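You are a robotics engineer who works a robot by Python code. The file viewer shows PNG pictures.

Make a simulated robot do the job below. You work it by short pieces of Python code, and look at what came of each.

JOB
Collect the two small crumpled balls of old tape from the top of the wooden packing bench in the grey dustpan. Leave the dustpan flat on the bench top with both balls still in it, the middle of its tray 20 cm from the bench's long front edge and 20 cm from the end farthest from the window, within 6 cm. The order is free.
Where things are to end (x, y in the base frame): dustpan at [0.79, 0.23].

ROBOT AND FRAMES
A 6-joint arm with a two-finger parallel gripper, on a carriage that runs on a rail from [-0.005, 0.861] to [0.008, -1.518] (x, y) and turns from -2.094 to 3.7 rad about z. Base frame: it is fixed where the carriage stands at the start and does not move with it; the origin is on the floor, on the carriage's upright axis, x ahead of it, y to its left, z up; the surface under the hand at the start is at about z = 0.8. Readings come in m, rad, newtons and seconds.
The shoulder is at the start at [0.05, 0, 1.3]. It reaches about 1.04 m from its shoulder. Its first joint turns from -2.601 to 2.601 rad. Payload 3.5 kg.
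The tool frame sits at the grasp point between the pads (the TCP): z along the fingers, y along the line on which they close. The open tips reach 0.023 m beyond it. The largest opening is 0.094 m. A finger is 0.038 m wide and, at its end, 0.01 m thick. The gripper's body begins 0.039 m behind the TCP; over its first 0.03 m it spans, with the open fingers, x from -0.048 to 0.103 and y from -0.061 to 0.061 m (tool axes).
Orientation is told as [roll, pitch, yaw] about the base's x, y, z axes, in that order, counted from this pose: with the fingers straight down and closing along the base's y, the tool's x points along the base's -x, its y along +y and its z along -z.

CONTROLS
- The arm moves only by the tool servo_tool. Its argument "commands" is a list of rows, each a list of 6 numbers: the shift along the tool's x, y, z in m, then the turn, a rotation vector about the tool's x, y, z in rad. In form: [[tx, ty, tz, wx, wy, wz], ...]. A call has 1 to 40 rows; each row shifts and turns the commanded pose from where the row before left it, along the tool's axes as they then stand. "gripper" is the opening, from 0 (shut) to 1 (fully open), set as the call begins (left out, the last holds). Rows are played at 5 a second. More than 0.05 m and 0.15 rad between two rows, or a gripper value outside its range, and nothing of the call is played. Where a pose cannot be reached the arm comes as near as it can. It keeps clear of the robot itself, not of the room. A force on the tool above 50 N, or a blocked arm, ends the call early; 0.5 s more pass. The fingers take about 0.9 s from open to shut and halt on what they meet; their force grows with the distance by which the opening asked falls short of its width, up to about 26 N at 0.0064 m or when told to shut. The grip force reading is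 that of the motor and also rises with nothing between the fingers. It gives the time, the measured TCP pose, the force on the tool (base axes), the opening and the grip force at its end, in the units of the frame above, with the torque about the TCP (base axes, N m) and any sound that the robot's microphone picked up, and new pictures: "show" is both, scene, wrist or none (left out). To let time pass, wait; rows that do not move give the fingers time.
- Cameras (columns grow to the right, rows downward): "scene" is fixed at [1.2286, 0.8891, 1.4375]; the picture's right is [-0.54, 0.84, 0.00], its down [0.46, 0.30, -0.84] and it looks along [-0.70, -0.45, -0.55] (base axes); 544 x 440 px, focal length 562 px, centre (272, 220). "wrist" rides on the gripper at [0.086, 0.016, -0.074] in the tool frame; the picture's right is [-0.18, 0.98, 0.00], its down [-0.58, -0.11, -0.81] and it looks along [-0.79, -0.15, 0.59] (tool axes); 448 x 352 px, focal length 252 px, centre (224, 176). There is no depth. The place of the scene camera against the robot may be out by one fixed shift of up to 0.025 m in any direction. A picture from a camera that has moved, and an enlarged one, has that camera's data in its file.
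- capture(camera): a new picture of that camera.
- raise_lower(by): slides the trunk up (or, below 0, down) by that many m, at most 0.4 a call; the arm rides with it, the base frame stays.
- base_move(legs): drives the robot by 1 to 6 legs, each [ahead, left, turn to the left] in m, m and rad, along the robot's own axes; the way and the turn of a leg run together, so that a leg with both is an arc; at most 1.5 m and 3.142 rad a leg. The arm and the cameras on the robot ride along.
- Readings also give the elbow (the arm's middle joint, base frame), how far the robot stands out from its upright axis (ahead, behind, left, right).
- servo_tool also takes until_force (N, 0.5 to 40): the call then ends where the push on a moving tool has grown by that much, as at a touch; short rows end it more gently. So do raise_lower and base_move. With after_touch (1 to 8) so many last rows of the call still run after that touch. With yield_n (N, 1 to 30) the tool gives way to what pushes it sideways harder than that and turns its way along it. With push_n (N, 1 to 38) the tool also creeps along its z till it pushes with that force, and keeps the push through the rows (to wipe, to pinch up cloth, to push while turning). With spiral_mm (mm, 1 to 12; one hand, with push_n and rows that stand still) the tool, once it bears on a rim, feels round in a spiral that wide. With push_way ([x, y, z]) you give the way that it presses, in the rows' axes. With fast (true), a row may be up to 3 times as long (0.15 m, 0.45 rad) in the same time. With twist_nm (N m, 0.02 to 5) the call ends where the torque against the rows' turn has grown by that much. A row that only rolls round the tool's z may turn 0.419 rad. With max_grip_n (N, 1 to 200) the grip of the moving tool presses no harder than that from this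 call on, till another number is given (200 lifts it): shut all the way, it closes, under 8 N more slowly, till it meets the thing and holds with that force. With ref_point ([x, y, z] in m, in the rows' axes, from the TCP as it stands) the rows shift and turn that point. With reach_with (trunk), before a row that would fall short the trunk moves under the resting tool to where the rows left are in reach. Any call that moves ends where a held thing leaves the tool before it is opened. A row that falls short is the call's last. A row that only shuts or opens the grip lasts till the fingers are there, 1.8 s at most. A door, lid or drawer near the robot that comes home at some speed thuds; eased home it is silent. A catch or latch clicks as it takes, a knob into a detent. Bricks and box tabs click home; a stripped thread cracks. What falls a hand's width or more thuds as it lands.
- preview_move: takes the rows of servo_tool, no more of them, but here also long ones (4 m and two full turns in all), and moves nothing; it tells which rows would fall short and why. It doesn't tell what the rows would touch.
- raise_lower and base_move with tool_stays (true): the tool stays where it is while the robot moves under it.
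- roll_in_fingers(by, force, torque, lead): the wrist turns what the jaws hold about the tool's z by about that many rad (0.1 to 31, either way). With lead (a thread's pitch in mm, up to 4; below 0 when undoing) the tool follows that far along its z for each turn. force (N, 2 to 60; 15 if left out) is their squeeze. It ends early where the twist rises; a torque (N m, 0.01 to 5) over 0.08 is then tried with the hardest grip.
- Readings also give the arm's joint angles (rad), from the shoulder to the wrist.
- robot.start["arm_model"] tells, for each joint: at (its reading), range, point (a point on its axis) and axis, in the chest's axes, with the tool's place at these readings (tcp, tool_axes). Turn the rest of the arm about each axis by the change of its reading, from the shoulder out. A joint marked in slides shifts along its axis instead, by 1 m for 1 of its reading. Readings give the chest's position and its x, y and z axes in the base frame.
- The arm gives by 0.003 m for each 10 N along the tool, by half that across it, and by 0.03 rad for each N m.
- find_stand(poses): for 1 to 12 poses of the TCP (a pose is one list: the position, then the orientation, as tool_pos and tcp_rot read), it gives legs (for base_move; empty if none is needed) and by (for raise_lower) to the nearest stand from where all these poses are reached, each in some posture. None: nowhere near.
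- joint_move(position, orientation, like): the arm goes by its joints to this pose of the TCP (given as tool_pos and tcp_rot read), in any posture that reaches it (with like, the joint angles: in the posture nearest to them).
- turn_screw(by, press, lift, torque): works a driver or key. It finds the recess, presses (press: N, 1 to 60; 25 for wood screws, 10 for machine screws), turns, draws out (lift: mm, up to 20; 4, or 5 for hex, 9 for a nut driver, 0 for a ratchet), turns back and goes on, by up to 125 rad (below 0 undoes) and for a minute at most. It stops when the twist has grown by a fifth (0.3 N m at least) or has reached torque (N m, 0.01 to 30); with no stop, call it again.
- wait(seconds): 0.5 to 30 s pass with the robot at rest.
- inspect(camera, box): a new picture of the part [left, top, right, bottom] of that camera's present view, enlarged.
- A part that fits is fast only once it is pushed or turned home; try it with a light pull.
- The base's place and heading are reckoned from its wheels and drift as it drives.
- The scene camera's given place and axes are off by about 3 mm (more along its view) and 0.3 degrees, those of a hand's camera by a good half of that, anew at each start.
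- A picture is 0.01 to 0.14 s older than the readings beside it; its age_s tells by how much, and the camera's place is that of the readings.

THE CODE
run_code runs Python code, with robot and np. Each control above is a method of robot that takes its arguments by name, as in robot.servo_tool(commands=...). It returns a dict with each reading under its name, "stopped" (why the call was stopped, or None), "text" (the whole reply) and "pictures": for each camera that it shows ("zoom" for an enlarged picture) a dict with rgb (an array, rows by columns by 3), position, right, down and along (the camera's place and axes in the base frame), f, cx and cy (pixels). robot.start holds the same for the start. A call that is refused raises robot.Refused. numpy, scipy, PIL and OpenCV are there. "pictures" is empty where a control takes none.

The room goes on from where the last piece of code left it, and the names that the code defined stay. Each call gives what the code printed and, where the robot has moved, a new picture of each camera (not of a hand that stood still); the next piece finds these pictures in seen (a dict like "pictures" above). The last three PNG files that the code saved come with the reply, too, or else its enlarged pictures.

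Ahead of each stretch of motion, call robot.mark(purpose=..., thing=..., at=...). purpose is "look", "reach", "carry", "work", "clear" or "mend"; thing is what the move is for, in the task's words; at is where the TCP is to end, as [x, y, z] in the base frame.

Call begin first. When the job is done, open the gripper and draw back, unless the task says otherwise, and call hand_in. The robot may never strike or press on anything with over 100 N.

Request:
begin()

```text
The code runs in /workdir/runs/start0.
t: 0.0
tool_pos: [0.5935, 0.1955, 1.1279]
tcp_rot: [0.0, 0.001, 0.0]
ft_force: [0.7, -0.4, -1.0]
wrist_torque: [-0.02, 0.01, -0.01]
opening: 0.0938
gripper_force: 0.1
joint angles: [-0.344, 0.0, 0.089, 0.089, 0.0, -1.571, 0.344]
elbow: [0.4993, 0.1602, 1.3038]
trunk travel left (down, up): [-0.825, 0.145]
robot x, y, heading: [-0.0009, 0.0012, -0.001]
stands out: [0.643, 0.287, 1.072, 1.729]
chest position: [-0.0005, 0.0008, 1.3003]
chest axes: [[1.0, 0.0, 0.0], [0.0, 1.0, 0.0], [0.0, 0.0, 1.0]]
at 0 s; pictures: scene, wrist
```

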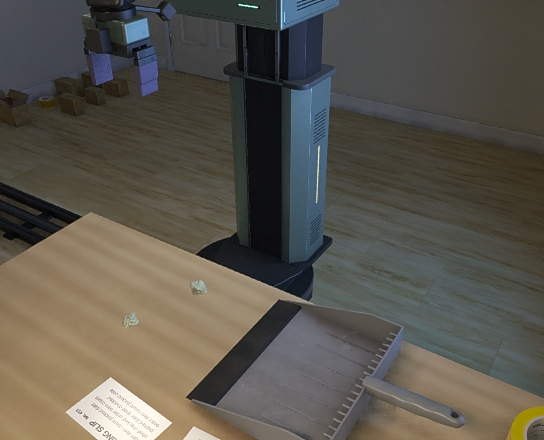

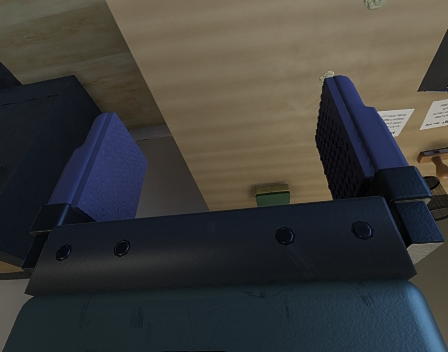

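```python
from PIL import Image
print(robot.start.keys())
for k,v in robot.start.items():
    if k not in('pictures','text'): print(k,v)
for c,p in robot.start['pictures'].items():
    print(c,{k:v for k,v in p.items() if k!='rgb'})
def save(p,name,s=2):
    im=Image.fromarray(np.asarray(p['rgb']).astype(np.uint8)); im=im.resize((im.width*s,im.height*s),Image.LANCZOS); im.save(name)
S0=robot.start['pictures']['scene'];W0=robot.start['pictures']['wrist']
save(S0,'s0.png');save(W0,'w0.png')
```

```text
dict_keys(['stopped', 'text', 't', 'tool_pos', 'tcp_rot', 'ft_force', 'wrist_torque', 'opening', 'gripper_force', 'joint angles', 'elbow', 'trunk travel left (down, up)', 'robot x, y, heading', 'stands out', 'chest position', 'chest axes', 'pictures', 'arm_model'])
stopped None
t 0.0
tool_pos [0.5935, 0.1955, 1.1279]
tcp_rot [0.0, 0.001, 0.0]
ft_force [0.7, -0.4, -1.0]
wrist_torque [-0.02, 0.01, -0.01]
opening 0.0938
gripper_force 0.1
joint angles [-0.344, 0.0, 0.089, 0.089, 0.0, -1.571, 0.344]
elbow [0.4993, 0.1602, 1.3038]
trunk travel left (down, up) [-0.825, 0.145]
robot x, y, heading [-0.0009, 0.0012, -0.001]
stands out [0.643, 0.287, 1.072, 1.729]
chest position [-0.0005, 0.0008, 1.3003]
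chest axes [[1.0, 0.0, 0.0], [0.0, 1.0, 0.0], [0.0, 0.0, 1.0]]
arm_model {'at': [-0.34331, 0.0, 0.08954, 0.08954, 0.0, -1.5708, 0.34331], 'range': [[-2.56563, 2.56563], [0.0, 0.0], [0.0, 0.24435], [0.0, 0.24435], [-2.86234, 2.86234], [-2.00713, 2.00713], [-3.00197, 3.00197]], 'point': [[0.05, 0.0, -0.11], [0.05, 0.0, 0.0], [0.398, 0.1244, 0.0], [0.5011, 0.1612, 0.0], [0.5011, 0.1612, 0.0], [0.5953, 0.1949, 0.0], [0.5953, 0.1949, -0.065]], 'axis': [[0.0, 0.0, -1.0], [0.0, 0.0, 0.0], [0.9417, 0.3366, 0.0], [0.9417, 0.3366, 0.0], [0.9417, 0.3366, 0.0], [0.3366, -0.9417, 0.0], [0.0, -0.0001, -1.0]], 'slides': [False, False, True, True, False, False, False], 'tcp': [0.5953, 0.1949, -0.172], 'tool_axes': [[-1.0, 0.0, 0.0], [0.0, 1.0, -0.0001], [0.0, -0.0001, -1.0]]}
scene {'position': array([1.2286, 0.8891, 1.4375]), 'right': array([-0.5438,  0.8392,  0.    ]), 'down': array([ 0.4604,  0.2984, -0.836 ]), 'along': array([-0.7016, -0.4547, -0.5487]), 'f': 562.3, 'cx': 272.0, 'cy': 220.0, 'age_s': 0.041}
wrist {'position': array([0.5102, 0.2111, 1.2024]), 'right': array([ 1.845e-01,  9.828e-01, -1.000e-04]), 'down': array([ 0.5807, -0.109 ,  0.8068]), 'along': array([ 0.7929, -0.1489, -0.5908]), 'f': 252.5, 'cx': 224.0, 'cy': 176.0, 'age_s': 0.031}
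at 0 s; pictures: s0.png, w0.png
```

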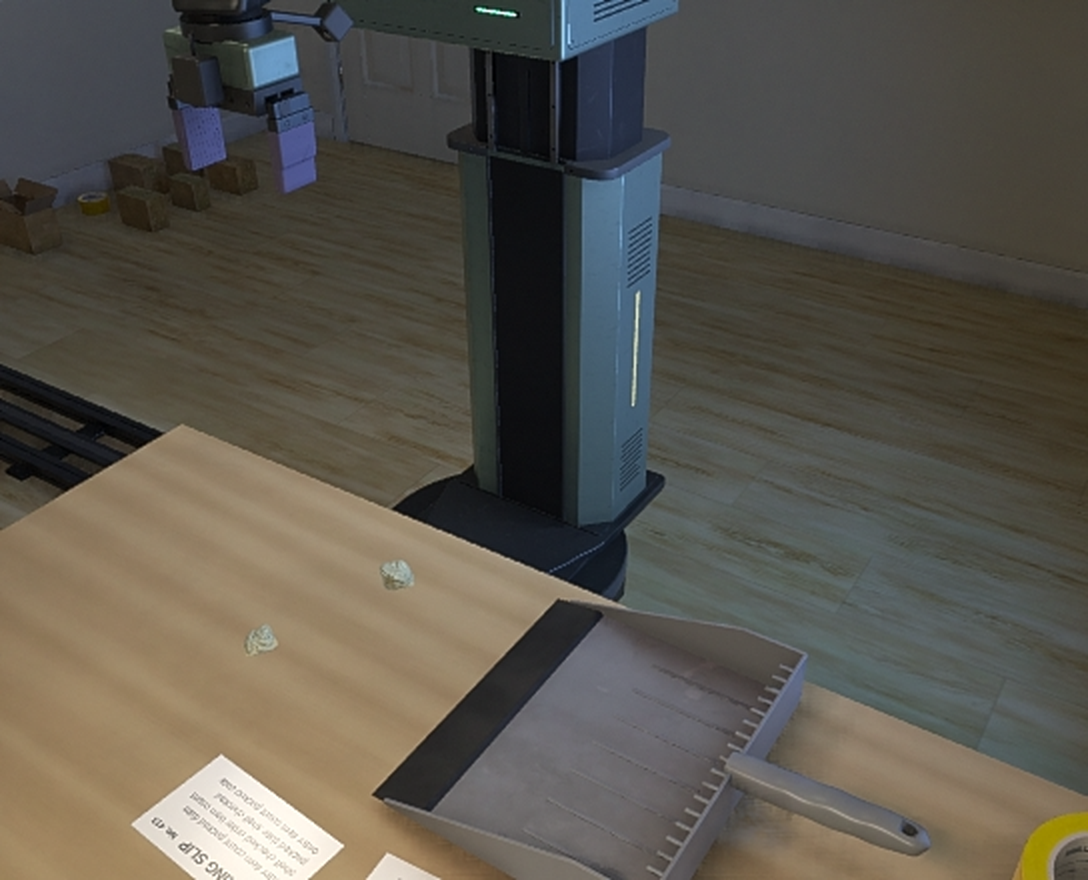

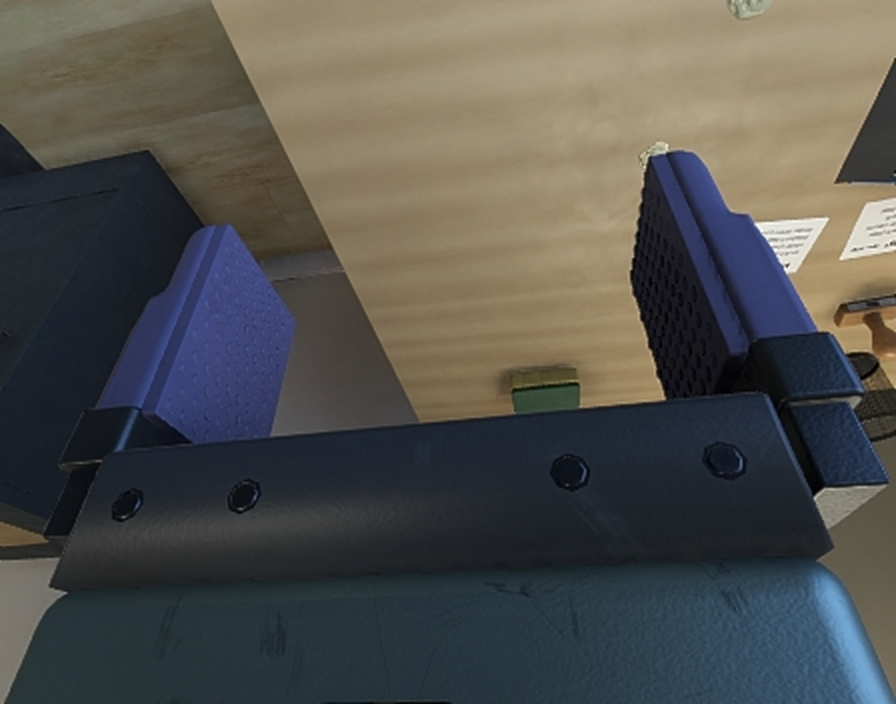

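```python
def ray(p,u,v):
    d=np.array(p['along'])+np.array(p['right'])*(u-p['cx'])/p['f']+np.array(p['down'])*(v-p['cy'])/p['f']
    return np.array(p['position']),d/np.linalg.norm(d)
def onz(p,u,v,z=0.8):
    o,d=ray(p,u,v); return o+d*(z-o[2])/d[2]
def proj(p,X):
    d=np.array(X)-np.array(p['position']); a=d@np.array(p['along'])
    return np.array([p['cx']+p['f']*(d@np.array(p['right']))/a,p['cy']+p['f']*(d@np.array(p['down']))/a])
def tri(rays):
    A=np.zeros((3,3));b=np.zeros(3)
    for o,d in rays:
        M=np.eye(3)-np.outer(d,d);A+=M;b+=M@o
    X=np.linalg.solve(A,b)
    return X,[np.linalg.norm((np.eye(3)-np.outer(d,d))@(X-o)) for o,d in rays]
np.set_printoptions(precision=4,suppress=True)
for n,(u,v) in dict(b1=(198.5,287),b2=(130,320),corner=(91.5,212.5),edgeL=(0,264),edgeR=(544,396),lip1=(279,300),lip2=(186.5,397.5),back1=(402,327),hend=(462,421),hbase=(366,382)).items():
    print(n,onz(S0,u,v),onz(S0,u,v,0.81))
print(tri([ray(S0,198.5,287),ray(W0,374,1)]))
print(tri([ray(S0,130,320),ray(W0,327,78)]))
print(tri([ray(S0,186.5,397.5),ray(W0,417.5,91)]))
print(tri([ray(S0,110.5,377.5),ray(W0,417.5,91)]))
print(tri([ray(S0,172,423),ray(W0,414.5,108.5)]))
z1=robot.inspect(camera='scene',box=[170,270,380,440])['pictures']
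print(z1.keys())
z1=z1['zoom'];save(z1,'z1.png')
z2=robot.inspect(camera='scene',box=[330,300,500,440])['pictures']['zoom'];save(z2,'z2.png')
z3=robot.inspect(camera='scene',box=[110,255,220,345])['pictures']['zoom'];save(z3,'z3.png')
print({k:v for k,v in z1.items() if k!='rgb'},z1['rgb'].shape)
```

```text
b1 [0.6625 0.3691 0.8   ] [0.6714 0.3772 0.81  ]
b2 [0.7876 0.3282 0.8   ] [0.7945 0.337  0.81  ]
corner [0.5963 0.0257 0.8   ] [0.6062 0.0392 0.81  ]
edgeL [0.8108 0.0199 0.8   ] [0.8173 0.0336 0.81  ]
edgeR [0.5831 0.9242 0.8   ] [0.5932 0.9237 0.81  ]
lip1 [0.6148 0.5054 0.8   ] [0.6244 0.5115 0.81  ]
lip2 [0.8571 0.5062 0.8   ] [0.8629 0.5122 0.81  ]
back1 [0.5623 0.7054 0.8   ] [0.5728 0.7083 0.81  ]
hend [0.6864 0.8406 0.8   ] [0.695  0.8414 0.81  ]
hbase [0.6958 0.7047 0.8   ] [0.7042 0.7075 0.81  ]
(array([0.6777, 0.3825, 0.8168]), [np.float64(0.00032741765750116754), np.float64(0.00032741765750103825)])
(array([0.7922, 0.3378, 0.8084]), [np.float64(0.002375296406928861), np.float64(0.002375296406928537)])
(array([0.856 , 0.5082, 0.8006]), [np.float64(0.002190142816727108), np.float64(0.0021901428167269105)])
(array([0.8718, 0.4563, 0.8322]), [np.float64(0.052553422169491396), np.float64(0.05255342216949124)])
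(array([0.8988, 0.5193, 0.8007]), [np.float64(0.0021891945287362703), np.float64(0.0021891945287362538)])
dict_keys(['zoom'])
{'position': array([1.2286, 0.8891, 1.4375]), 'right': array([-0.5438,  0.8392,  0.    ]), 'down': array([ 0.4604,  0.2984, -0.836 ]), 'along': array([-0.7016, -0.4547, -0.5487]), 'f': 1455.4, 'cx': 264.2, 'cy': -129.4, 'age_s': 0.041} (440, 544, 3)
at 0 s; pictures: z1.png, z2.png, z3.png
```

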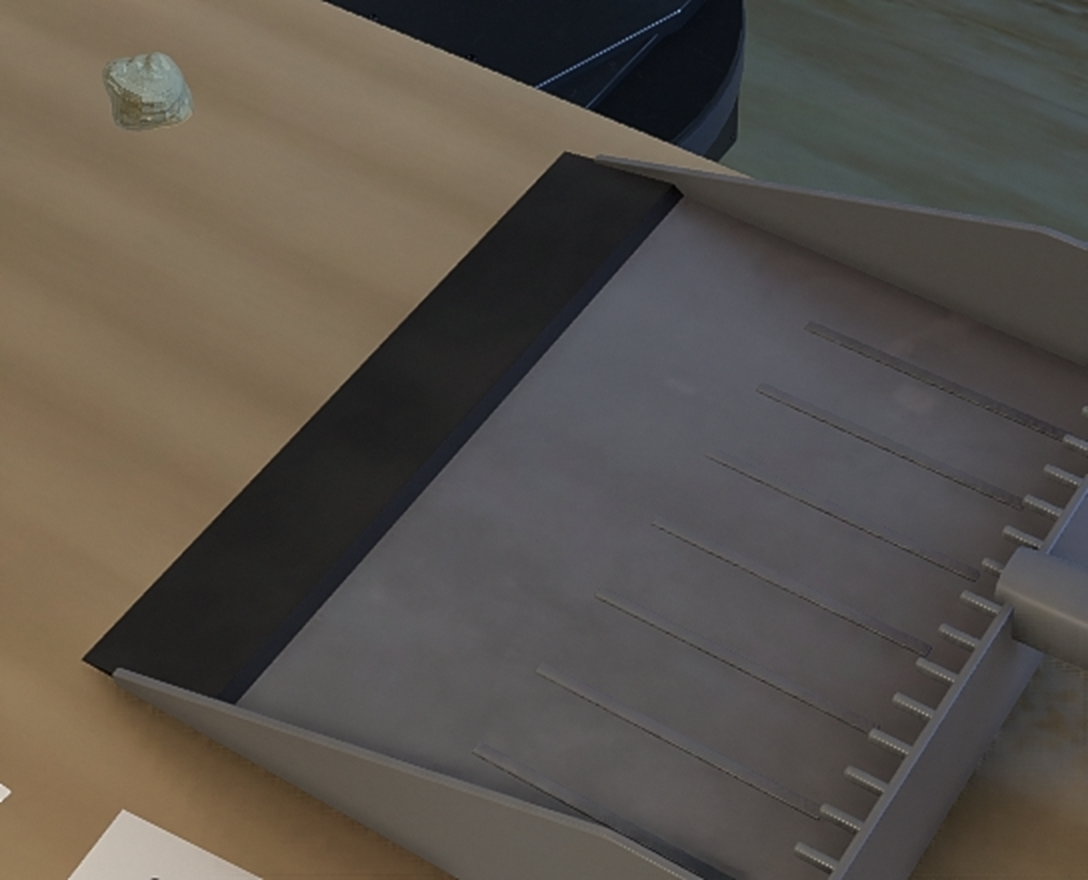

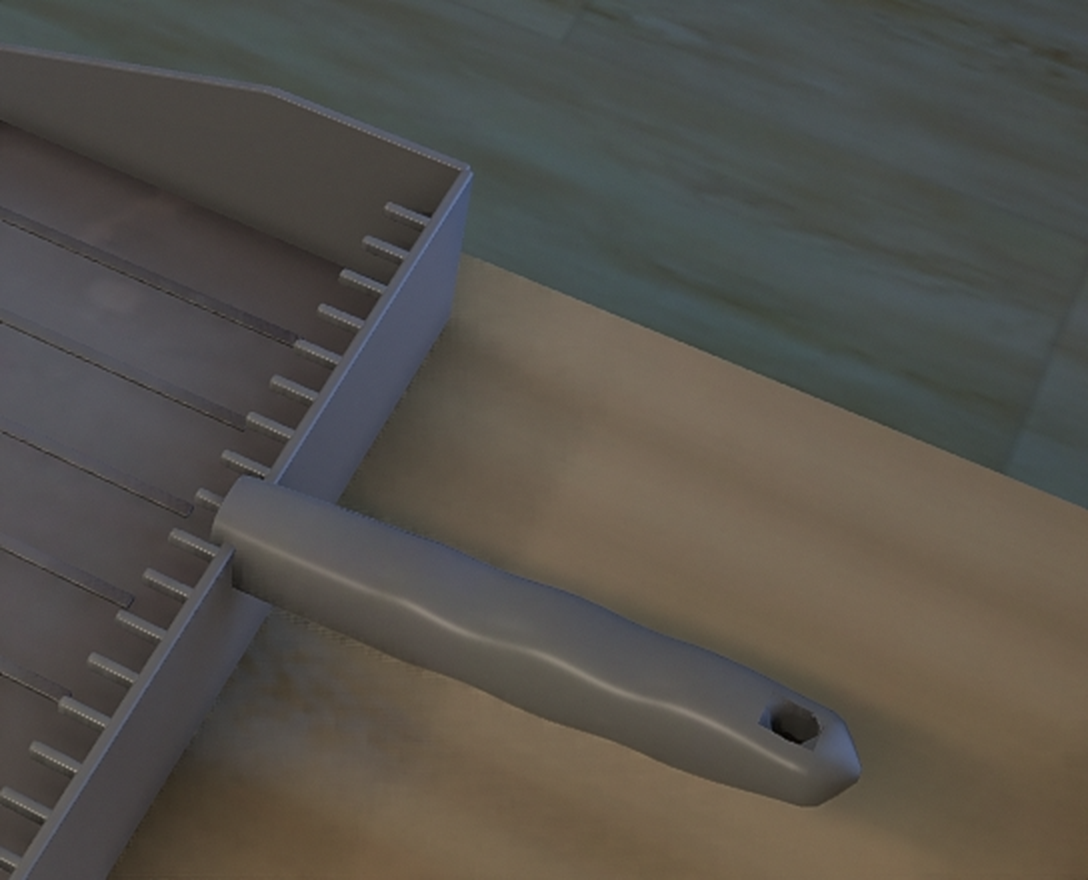

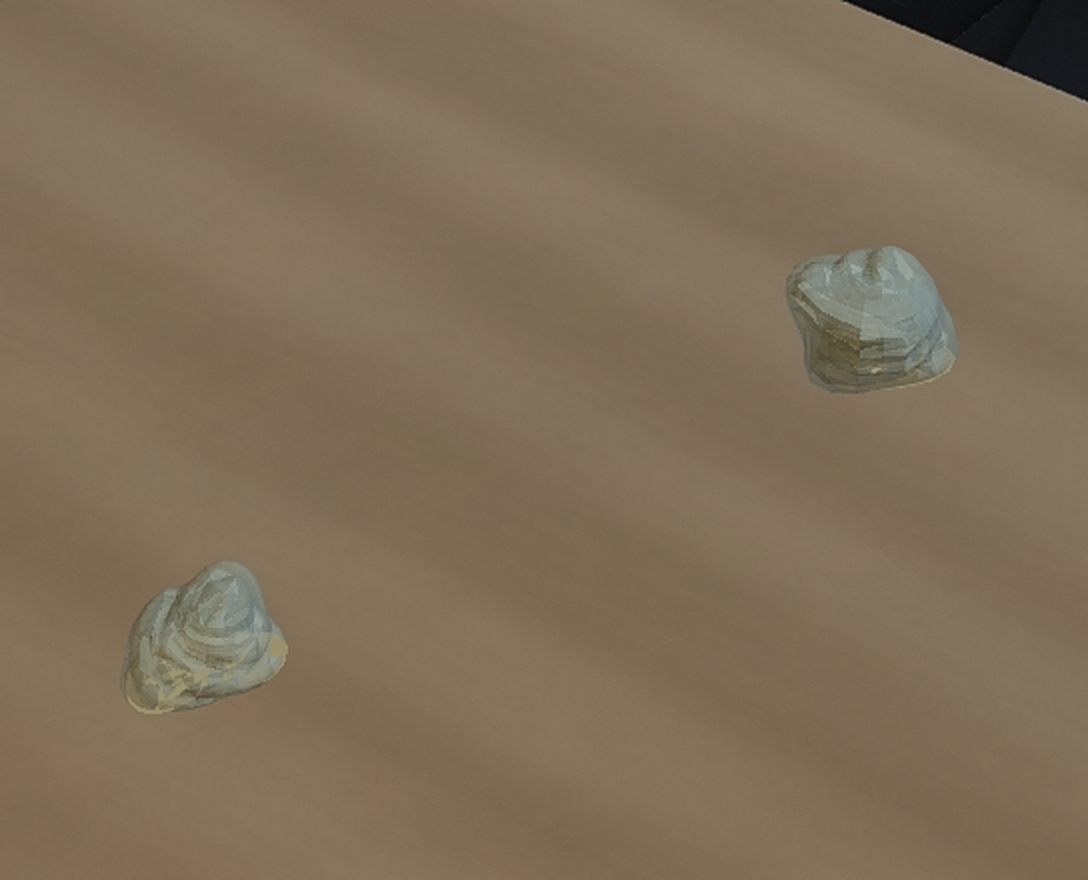

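```python
r=robot.preview_move(commands=[[-0.08,0.185,0.15,0,0,0],[0,0,0.15,0,0,0]]);print(r['text'])
r=robot.preview_move(commands=[[0,0,0.03,0,0,0]]*8);print(r['text'])
r=robot.find_stand(poses=[[0.675,0.38,0.826,0,0,0],[0.793,0.338,0.826,0,0,0],[0.736,0.76,0.85,0,0,1.57],[0.79,0.38,0.85,0,0,1.57],[0.736,0.62,0.9,0,0,0]]);print(r['text'])
w1=robot.inspect(camera='wrist',box=[230,140,330,220])['pictures']['zoom'];save(w1,'w1.png')
w2=robot.inspect(camera='wrist',box=[298,0,448,118])['pictures']['zoom'];save(w2,'w2.png')
z4=robot.inspect(camera='scene',box=[60,0,190,105])['pictures']['zoom'];save(z4,'z4.png')
```

```text
would fall short: row 1, 2 (row 1: the arm can't take that pose from this posture; short by 0.25 m and 0.0 rad; the last pose is in reach with the trunk moved by -0.3 m; with reach_with the robot looks for a place from which the rows are in reach)
would fall short: row 1, 2, 3, 4, 5, 6, 7, 8 (row 1: the arm can't take that pose from this posture; short by 0.03 m and 0.0 rad; no clear posture reaches the last pose from here; with reach_with the robot looks for a place from which the rows are in reach)
legs: None
by: None
at 0 s; pictures: scene, wrist, w1.png, w2.png, z4.png
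```

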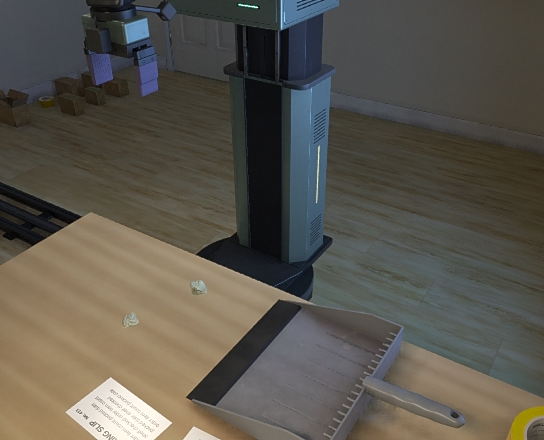

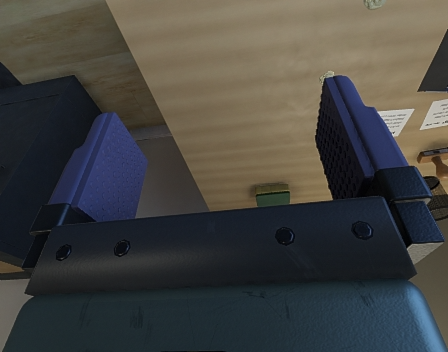

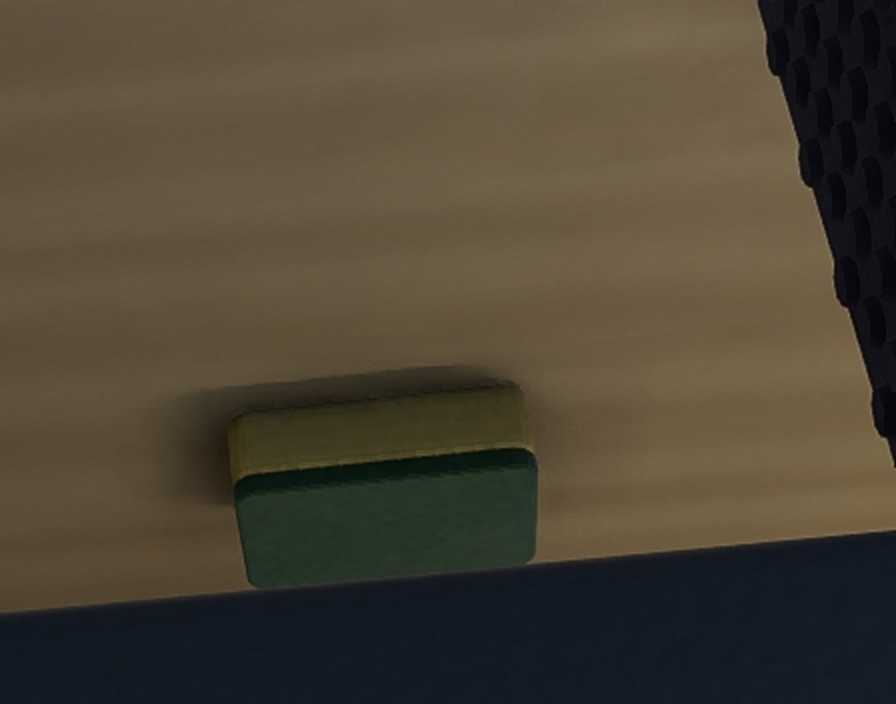

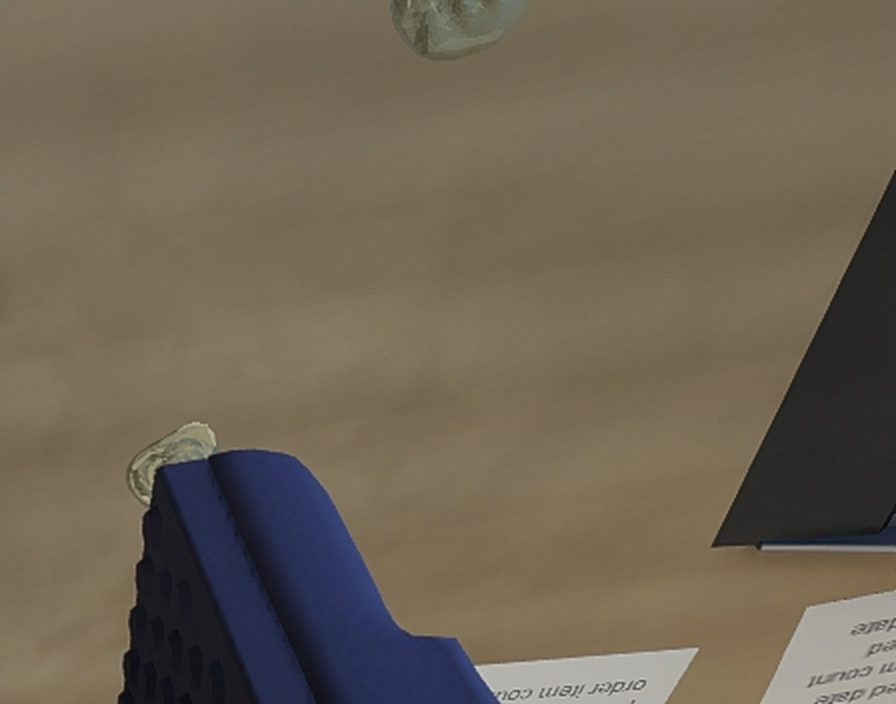

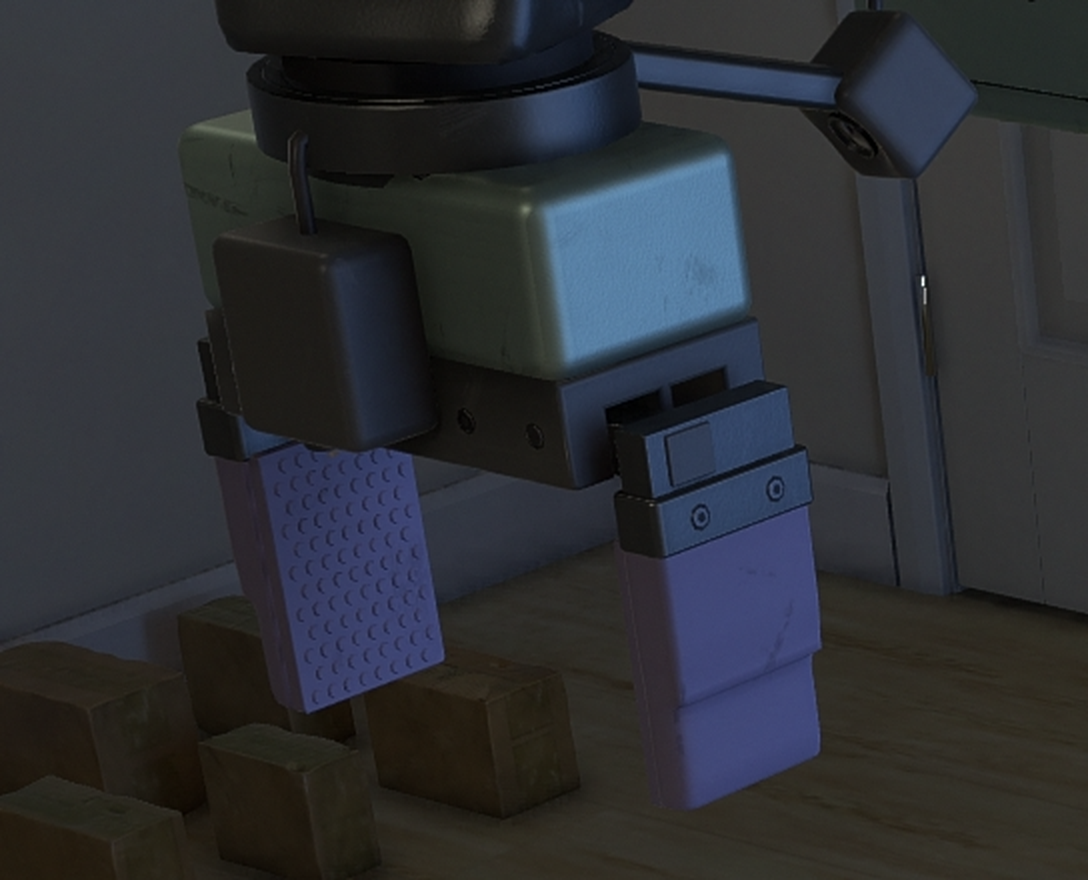

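```python
T=np.array(robot.start['tool_pos'])
for dx,dy in [(0.019,-0.047),(-0.019,-0.047),(0.019,0.057),(-0.019,0.057)]:
    print(2*proj(z4,T+[dx,dy,-0.023]))
def onx(p,u,v,x):
    o,d=ray(p,u,v); return o+d*(x-o[0])/d[0]
L1=onz(z1,566/2,152/2,0.801);L2=onz(z1,82/2,659/2,0.801);print(L1,L2)
print('back top corner',onx(z2,468/2,168/2,L1[0]))
print('back bottom corner',onz(z2,450/2,320/2,0.8))
xm=(L1[0]+L2[0])/2
print('handle tip',onx(z2,845/2,785/2,xm),'hole',onx(z2,792/2,722/2,xm),'start top',onx(z2,232/2,500/2,xm))
print('wrist lip2',onz(w2,712/2,546/2,0.801))
print('paper corners',onz(S0,110.5,377.5),onz(S0,65.5,412),onz(S0,172,423),onz(S0,193,426.5))
print('sponge',onz(W0,256,187),onz(W0,288,184))
print('tape roll',onz(S0,510,435,0.82),onz(S0,535,408,0.85))
print('bench end (wrist)',onz(W0,106,0),onz(W0,209,210))
for poses in ([[0.675,0.38,0.85,0,0,0],[0.793,0.338,0.85,0,0,0],[0.736,0.76,0.85,0,0,1.57],[0.79,0.38,0.85,0,0,1.57],[0.736,0.62,0.85,0,0,0]],
              [[0.675,0.38,0.85,0,0,0],[0.793,0.338,0.85,0,0,0],[0.736,0.76,0.85,0,0,-1.57],[0.79,0.38,0.85,0,0,-1.57],[0.736,0.62,0.85,0,0,0]]):
    print(robot.find_stand(poses=poses)['text'])
```

```text
[357.2699 720.4523]
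[495.3113 666.8255]
[737.4195 823.3609]
[871.5858 764.0625]
[0.6141 0.5055 0.801 ] [0.8579 0.5057 0.801 ]
back top corner [0.6141 0.7209 0.8507]
back bottom corner [0.6126 0.7226 0.8   ]
handle tip [0.736  0.8472 0.8525] hole [0.736  0.8349 0.8627] start top [0.736  0.7172 0.8521]
wrist lip2 [0.8552 0.5092 0.801 ]
paper corners [0.8895 0.3906 0.8   ] [0.9652 0.3839 0.8   ] [0.8998 0.5172 0.8   ] [0.8888 0.5442 0.8   ]
sponge [1.1197 0.19   0.8   ] [1.121 0.28  0.8  ]
tape roll [0.6912 0.8995 0.82  ] [0.6597 0.9158 0.85  ]
bench end (wrist) [0.6156 0.0254 0.8   ] [1.2281 0.0259 0.8   ]
legs: None
by: None
legs: None
by: None
at 0 s; pictures: scene, wrist
```

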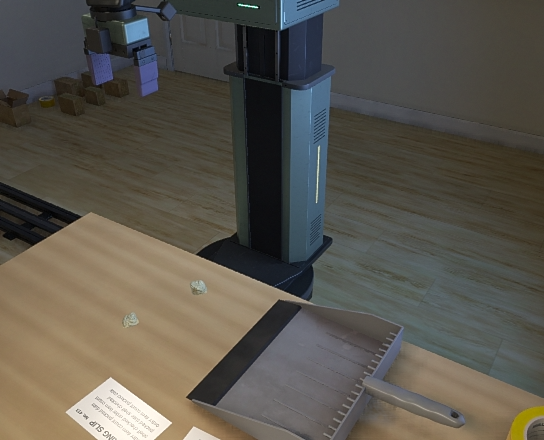

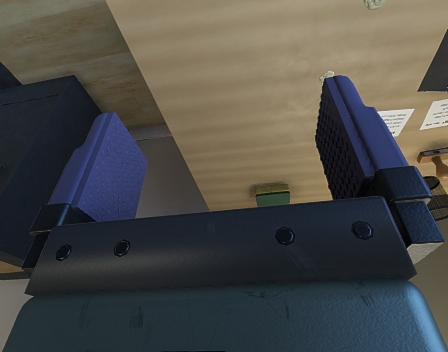

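```python
for z in (0.8279,0.85,1.1279):
  for ps in ([[0.675,0.38,z,0,0,0]],[[0.793,0.338,z,0,0,0]],[[0.736,0.76,z,0,0,1.57]],[[0.736,0.76,z,0,0,-1.57]],[[0.79,0.38,z,0,0,1.57]],[[0.79,0.38,z,0,0,-1.57]]):
    print(ps,robot.find_stand(poses=ps)['text'].replace('\n',' '))
z=0.8279
print(robot.find_stand(poses=[[0.675,0.38,z,0,0,0],[0.793,0.338,z,0,0,0],[0.736,0.77,z,0,0,-1.57],[0.79,0.38,z,0,0,-1.57],[0.736,0.62,z,0,0,0]])['text'])
```

```text
[[0.675, 0.38, 0.8279, 0, 0, 0]] legs: [[-0.0004, 0.0804, 0.0]] by: -0.3
[[0.793, 0.338, 0.8279, 0, 0, 0]] legs: [[-0.0013, 0.2299, 0.0]] by: -0.3
[[0.736, 0.76, 0.8279, 0, 0, 1.57]] legs: [[-0.0037, 0.6688, 0.0]] by: -0.3
[[0.736, 0.76, 0.8279, 0, 0, -1.57]] legs: [[-0.0037, 0.6688, 0.0]] by: -0.3
[[0.79, 0.38, 0.8279, 0, 0, 1.57]] legs: [[-0.0017, 0.3054, 0.0]] by: -0.3
[[0.79, 0.38, 0.8279, 0, 0, -1.57]] legs: [[-0.0017, 0.3054, 0.0]] by: -0.3
[[0.675, 0.38, 0.85, 0, 0, 0]] legs: None by: None
[[0.793, 0.338, 0.85, 0, 0, 0]] legs: None by: None
[[0.736, 0.76, 0.85, 0, 0, 1.57]] legs: None by: None
[[0.736, 0.76, 0.85, 0, 0, -1.57]] legs: None by: None
[[0.79, 0.38, 0.85, 0, 0, 1.57]] legs: None by: None
[[0.79, 0.38, 0.85, 0, 0, -1.57]] legs: None by: None
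[[0.675, 0.38, 1.1279, 0, 0, 0]] legs: [[-0.0004, 0.0804, 0.0]] by: 0.0
[[0.793, 0.338, 1.1279, 0, 0, 0]] legs: [[-0.0013, 0.2299, 0.0]] by: 0.0
[[0.736, 0.76, 1.1279, 0, 0, 1.57]] legs: [[-0.0037, 0.6688, 0.0]] by: 0.0
[[0.736, 0.76, 1.1279, 0, 0, -1.57]] legs: [[-0.0037, 0.6688, 0.0]] by: 0.0
[[0.79, 0.38, 1.1279, 0, 0, 1.57]] legs: [[-0.0017, 0.3054, 0.0]] by: 0.0
[[0.79, 0.38, 1.1279, 0, 0, -1.57]] legs: [[-0.0017, 0.3054, 0.0]] by: 0.0
legs: [[-0.0025, 0.4553, 0.0]]
by: -0.3
at 0 s; pictures: scene, wrist
```

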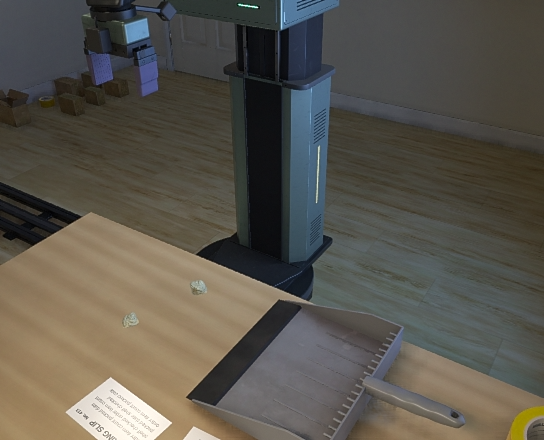

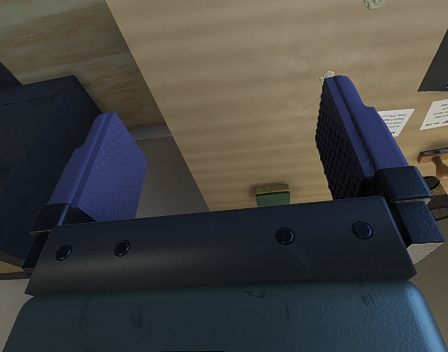

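```python
from scipy.spatial.transform import Rotation as Rot
R0=np.diag([-1.,1.,-1.])
def Rtool(rpy): return Rot.from_euler('xyz',rpy).as_matrix()@R0
def rows_to(cur,xy,yaw,step=0.04,astep=0.12,nmin=2):
    p0=np.array(cur['tool_pos']);y0=cur['tcp_rot'][2]
    d=np.array([xy[0]-p0[0],xy[1]-p0[1],0.]);dy=yaw-y0
    n=int(max(nmin,np.ceil(1.5*np.linalg.norm(d)/step),np.ceil(1.5*abs(dy)/astep)))
    t=np.linspace(0,1,n+1);s=3*t**2-2*t**3
    rows=[]
    for i in range(n):
        R=Rtool([0,0,y0+dy*s[i]]);ds=s[i+1]-s[i]
        v=R.T@(d*ds);rows.append([float(v[0]),float(v[1]),0.,0.,0.,float(-dy*ds)])
    return rows
def brief(r):
    print({k:r.get(k) for k in('stopped','t','tool_pos','tcp_rot','ft_force','wrist_torque','opening','gripper_force','robot x, y, heading')})
    extra=[k for k in r if k not in robot.start]
    if extra: print({k:r[k] for k in extra})
cur=robot.start
for xy,yw in (((0.76,0.64-0.187),0),((0.71,0.64-0.187),-0.8),((0.793,0.338-0.187),0),((0.736,0.77-0.32),-1.57)):
    print(robot.preview_move(commands=rows_to(cur,xy,yw))['text'])
robot.mark(purpose='reach',thing='first crumpled ball of old tape',at=[0.67,0.383,0.827])
cur=robot.base_move(legs=[[-0.001,0.187,0]]);brief(cur)
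```

```text
every row is in reach
every row is in reach
every row is in reach
every row is in reach
{'stopped': None, 't': 1.8, 'tool_pos': [0.5939, 0.3854, 1.1279], 'tcp_rot': [0.001, 0.0, 0.004], 'ft_force': [0.0, -0.1, -0.2], 'wrist_torque': [-0.02, -0.01, 0.02], 'opening': 0.0938, 'gripper_force': 0.0, 'robot x, y, heading': [-0.0004, 0.1879, 0.008]}
at 2 s; pictures: scene, wrist
```

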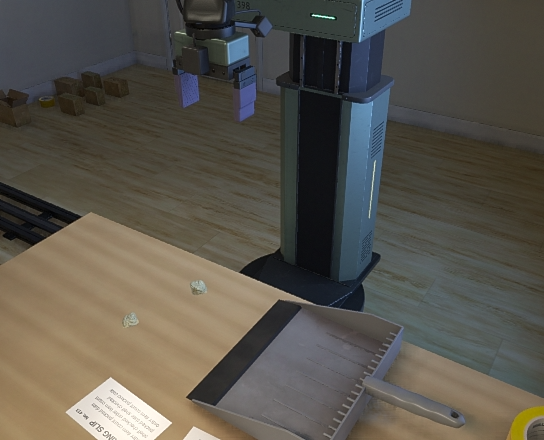

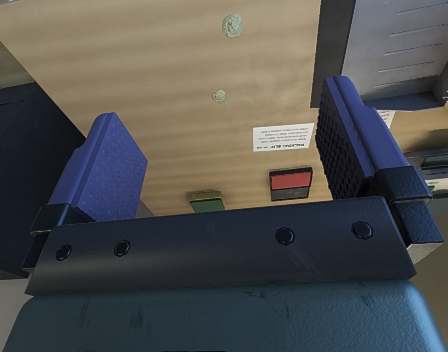

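```python
W1=seen['wrist'];S1=seen['scene']
w3=robot.inspect(camera='wrist',box=[160,5,292,109])['pictures']['zoom'];save(w3,'w3.png')
w4=robot.inspect(camera='wrist',box=[240,0,448,163])['pictures']['zoom'];save(w4,'w4.png')
print({k:v for k,v in w3.items() if k!='rgb'})
```

```text
{'position': array([0.5073, 0.3997, 1.2014]), 'right': array([0.1812, 0.9834, 0.0001]), 'down': array([ 0.5799, -0.1069,  0.8076]), 'along': array([ 0.7943, -0.1463, -0.5897]), 'f': 854.7, 'cx': 217.2, 'cy': 578.8, 'age_s': 0.038}
at 2 s; pictures: w3.png, w4.png
```

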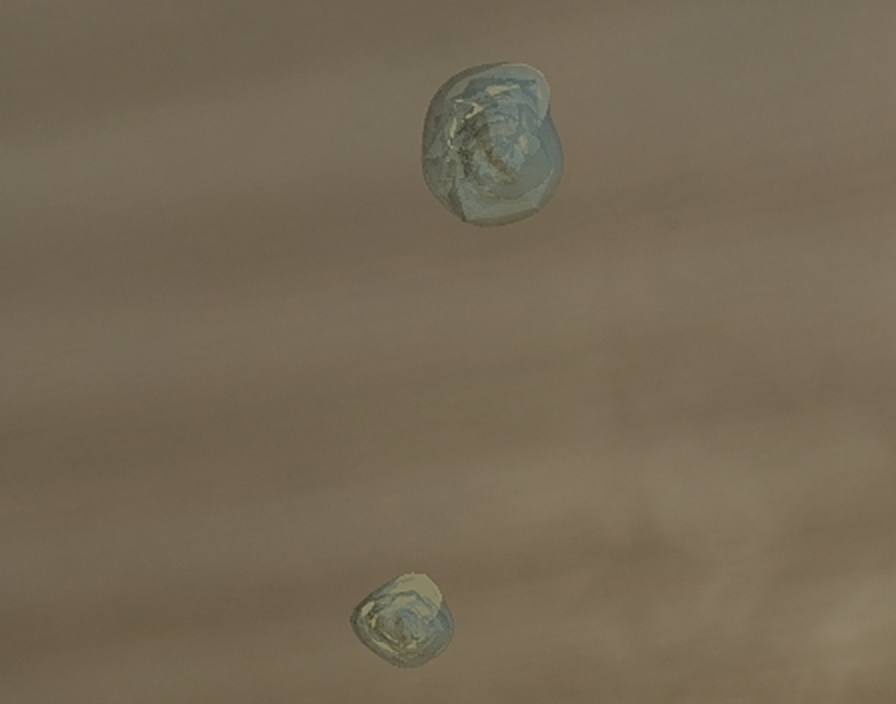

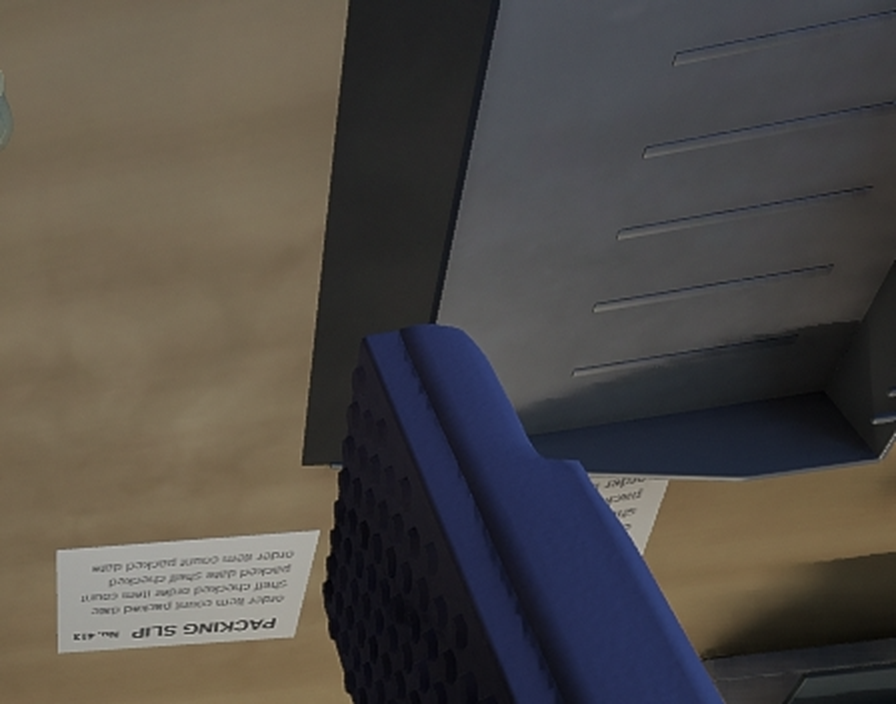

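```python
print('lip2',tri([ray(w2,712/2,546/2),ray(w4,302/2,464/2)]))
print('paper',tri([ray(w2,698/2,648/2),ray(w4,319/2,530/2)]))
for n,(u,v),(us,vs),w in (('b1',(492,145),(870,320),140),('b2',(403,620),(203,640),103)):
    for z in (0.81,0.813): print(n,z,onz(w3,u/2,v/2,z),onz(z3,us/2,vs/2,z))
    X,e=tri([ray(w3,u/2,v/2),ray(z3,us/2,vs/2)]);print(X,e,'width',w/2/w3['f']*((X-w3['position'])@w3['along']))
print('inner back corner',onz(w4,826/2,392/2,0.803),'top',onz(w4,880/2,459/2,0.85))
for u,v in ((675,58),(644,152),(618,235),(595,308),(573,373)): print(onz(w4,u/2,v/2,0.804))
for u,v in ((808,326),(758,387),(708,455),(653,522),(597,594),(538,668),(475,748)): print(onz(z1,u/2,v/2,0.804))
```

```text
lip2 (array([0.8524, 0.5072, 0.8034]), [np.float64(0.0005319341462311751), np.float64(0.0005319341462311268)])
paper (array([0.8936, 0.5185, 0.8042]), [np.float64(0.0003918114053592828), np.float64(0.0003918114053589926)])
b1 0.81 [0.6747 0.3814 0.81  ] [0.6731 0.3782 0.81  ]
b1 0.813 [0.6734 0.3816 0.813 ] [0.6757 0.3807 0.813 ]
[0.6745 0.3807 0.8119] [np.float64(0.0009324880163812064), np.float64(0.0009324880163813599)] width 0.029914837946192454
b2 0.81 [0.7896 0.339  0.81  ] [0.7952 0.3379 0.81  ]
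b2 0.813 [0.7875 0.3395 0.813 ] [0.7972 0.3406 0.813 ]
[0.7929 0.3372 0.807 ] [np.float64(0.00159073450503154), np.float64(0.0015907345050315304)] width 0.028234280792235705
inner back corner [0.8533 0.7229 0.803 ] top [0.8505 0.7205 0.85  ]
[0.7025 0.6129 0.804 ]
[0.7328 0.6129 0.804 ]
[0.7632 0.6135 0.804 ]
[0.7933 0.614  0.804 ]
[0.8231 0.6139 0.804 ]
[0.644  0.6114 0.804 ]
[0.6743 0.611  0.804 ]
[0.7056 0.6119 0.804 ]
[0.7357 0.6115 0.804 ]
[0.766  0.6117 0.804 ]
[0.7957 0.6116 0.804 ]
[0.8261 0.6117 0.804 ]
at 2 s; pictures: none, as the robot has not moved
```

```python
robot.mark(purpose='reach',thing='first crumpled ball of old tape',at=[0.674,0.381,0.829])
cur=robot.servo_tool(commands=rows_to(cur,(0.674,0.381),0.0),gripper=0.62);brief(cur)
cur=robot.raise_lower(by=-0.24);brief(cur)
```

```text
{'stopped': None, 't': 3.2, 'tool_pos': [0.6723, 0.3796, 1.129], 'tcp_rot': [0.001, 0.0, 0.004], 'ft_force': [-0.2, -0.3, 0.2], 'wrist_torque': [-0.02, 0.01, -0.02], 'opening': 0.058, 'gripper_force': 0.1, 'robot x, y, heading': [-0.0033, 0.1887, -0.0]}
{"joints allow a turn about the tool's z of": [2.618, -3.316]}
{'stopped': None, 't': 6.4, 'tool_pos': [0.673, 0.3804, 0.8879], 'tcp_rot': [0.001, 0.0, 0.004], 'ft_force': [-0.9, -0.1, 0.6], 'wrist_torque': [-0.02, 0.04, -0.02], 'opening': 0.058, 'gripper_force': 0.0, 'robot x, y, heading': [-0.0033, 0.1887, -0.0]}
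at 6 s; pictures: scene, wrist
```

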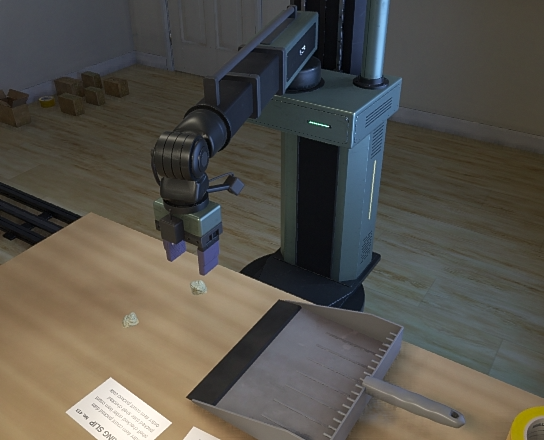

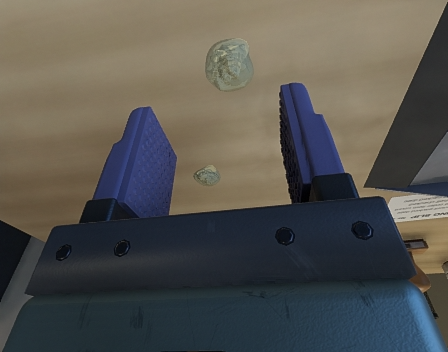

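```python
W2=seen['wrist'];S2=seen['scene']
print('b1',onz(W2,229,64.5,0.813),tri([ray(W2,229,64.5),ray(z3,435,160),ray(w3,246,72.5)]))
print('b2',onz(W2,207,175,0.811),tri([ray(W2,207,175),ray(w3,201.5,310)]),tri([ray(W2,207,175),ray(z3,101.5,320),ray(w3,201.5,310)]))
w5=robot.inspect(camera='wrist',box=[340,150,448,235])['pictures']['zoom'];save(w5,'w5.png')
z5=robot.inspect(camera='scene',box=[140,220,240,301])['pictures']['zoom'];save(z5,'z5.png')
T=np.array(cur['tool_pos'])
for dx,dy in [(0.019,-0.029),(-0.019,-0.029),(0.019,0.039),(-0.019,0.039)]:
    print(2*proj(z5,T+[dx,dy,-0.023]))
for dx,dy in [(0.019,-0.029),(-0.019,-0.029),(0.019,0.029),(-0.019,0.029)]:
    print(proj(W2,T+[dx,dy,-0.023]))
```

```text
b1 [0.6717 0.3837 0.813 ] (array([0.674 , 0.3816, 0.8114]), [np.float64(0.0022310375822216133), np.float64(0.0020541403575150864), np.float64(0.00018205816242572822)])
b2 [0.7844 0.3424 0.811 ] (array([0.7955, 0.3386, 0.8023]), [np.float64(0.0007684725990977061), np.float64(0.0007684725990978618)]) (array([0.7929, 0.3382, 0.8061]), [np.float64(0.002435425936013313), np.float64(0.0028241252084304216), np.float64(0.0004390984649971968)])
[393.2769 465.077 ]
[553.3974 341.0644]
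[743.1966 618.0668]
[898.6139 485.5534]
[181.2419 155.2079]
[155.323  102.2094]
[282.5038 142.4914]
[282.7159  81.8298]
at 6 s; pictures: w5.png, z5.png
```

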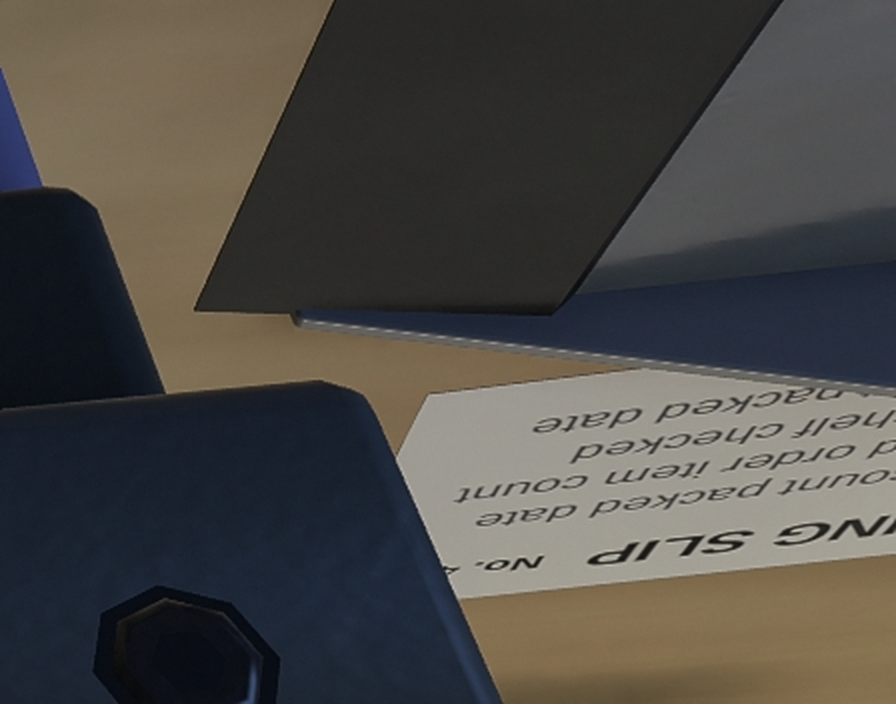

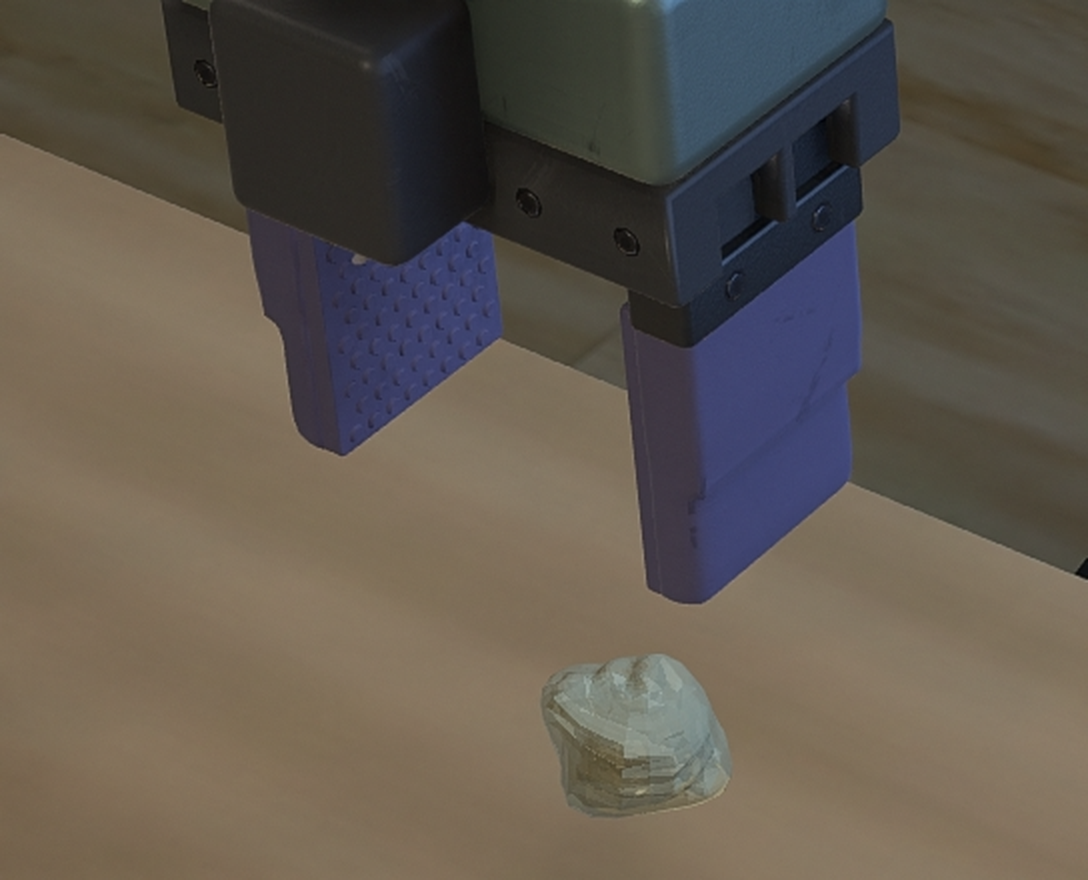

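```python
print('lip2',tri([ray(w2,712/2,546/2),ray(w4,302/2,464/2),ray(w5,97,155)]),tri([ray(w4,302/2,464/2),ray(w5,97,155)]))
robot.mark(purpose='reach',thing='first crumpled ball of old tape',at=[0.673,0.381,0.827])
cur=robot.raise_lower(by=0.827-cur['tool_pos'][2],until_force=5);brief(cur)
if not cur['stopped']:
    cur=robot.servo_tool(commands=[[0]*6],gripper=0.0,max_grip_n=9);brief(cur)
```

```text
lip2 (array([0.8538, 0.5085, 0.8015]), [np.float64(0.0007534204484656941), np.float64(0.0009326398716234983), np.float64(0.001022852266180898)]) (array([0.8519, 0.508 , 0.8026]), [np.float64(0.0008272250808606254), np.float64(0.0008272250808609023)])
{'stopped': None, 't': 10.6, 'tool_pos': [0.6729, 0.3795, 0.8277], 'tcp_rot': [0.001, 0.0, 0.004], 'ft_force': [-0.2, -0.2, -0.5], 'wrist_torque': [0.02, -0.04, -0.02], 'opening': 0.058, 'gripper_force': 0.0, 'robot x, y, heading': [-0.0033, 0.1887, -0.0]}
{'stopped': None, 't': 13.4, 'tool_pos': [0.6728, 0.3795, 0.8278], 'tcp_rot': [0.001, 0.0, 0.004], 'ft_force': [-0.4, 0.2, 0.5], 'wrist_torque': [0.0, 0.0, 0.01], 'opening': 0.0275, 'gripper_force': 7.3, 'robot x, y, heading': [-0.0033, 0.1887, -0.0]}
{'mean force': [0.01, -0.03, -0.15], "joints allow a turn about the tool's z of": [2.618, -3.316]}
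at 13 s; pictures: scene, wrist
```

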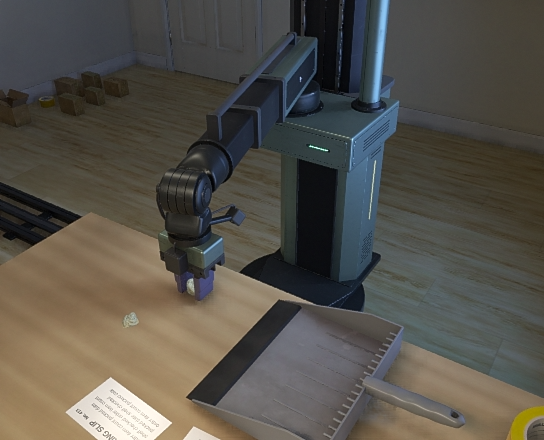

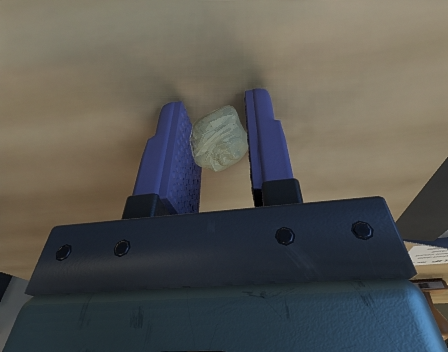

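```python
robot.mark(purpose='carry',thing='first crumpled ball of old tape',at=[0.716,0.642,0.832])
cur=robot.raise_lower(by=0.04);brief(cur)
cur=robot.servo_tool(commands=rows_to(cur,(0.716,0.642),0.0));brief(cur)
```

```text
{'stopped': None, 't': 14.5, 'tool_pos': [0.6736, 0.3806, 0.8676], 'tcp_rot': [0.001, 0.0, 0.004], 'ft_force': [0.2, 0.7, -1.4], 'wrist_torque': [-0.01, 0.04, 0.01], 'opening': 0.0272, 'gripper_force': 7.3, 'robot x, y, heading': [-0.0033, 0.1887, -0.0]}
{'stopped': None, 't': 17.0, 'tool_pos': [0.7154, 0.6412, 0.8675], 'tcp_rot': [-0.005, 0.001, -0.007], 'ft_force': [0.4, -0.8, 0.0], 'wrist_torque': [0.0, 0.01, 0.03], 'opening': 0.0272, 'gripper_force': 7.4, 'robot x, y, heading': [-0.0033, 0.1887, -0.0]}
{"joints allow a turn about the tool's z of": [2.269, -3.491]}
at 17 s; pictures: scene, wrist
```

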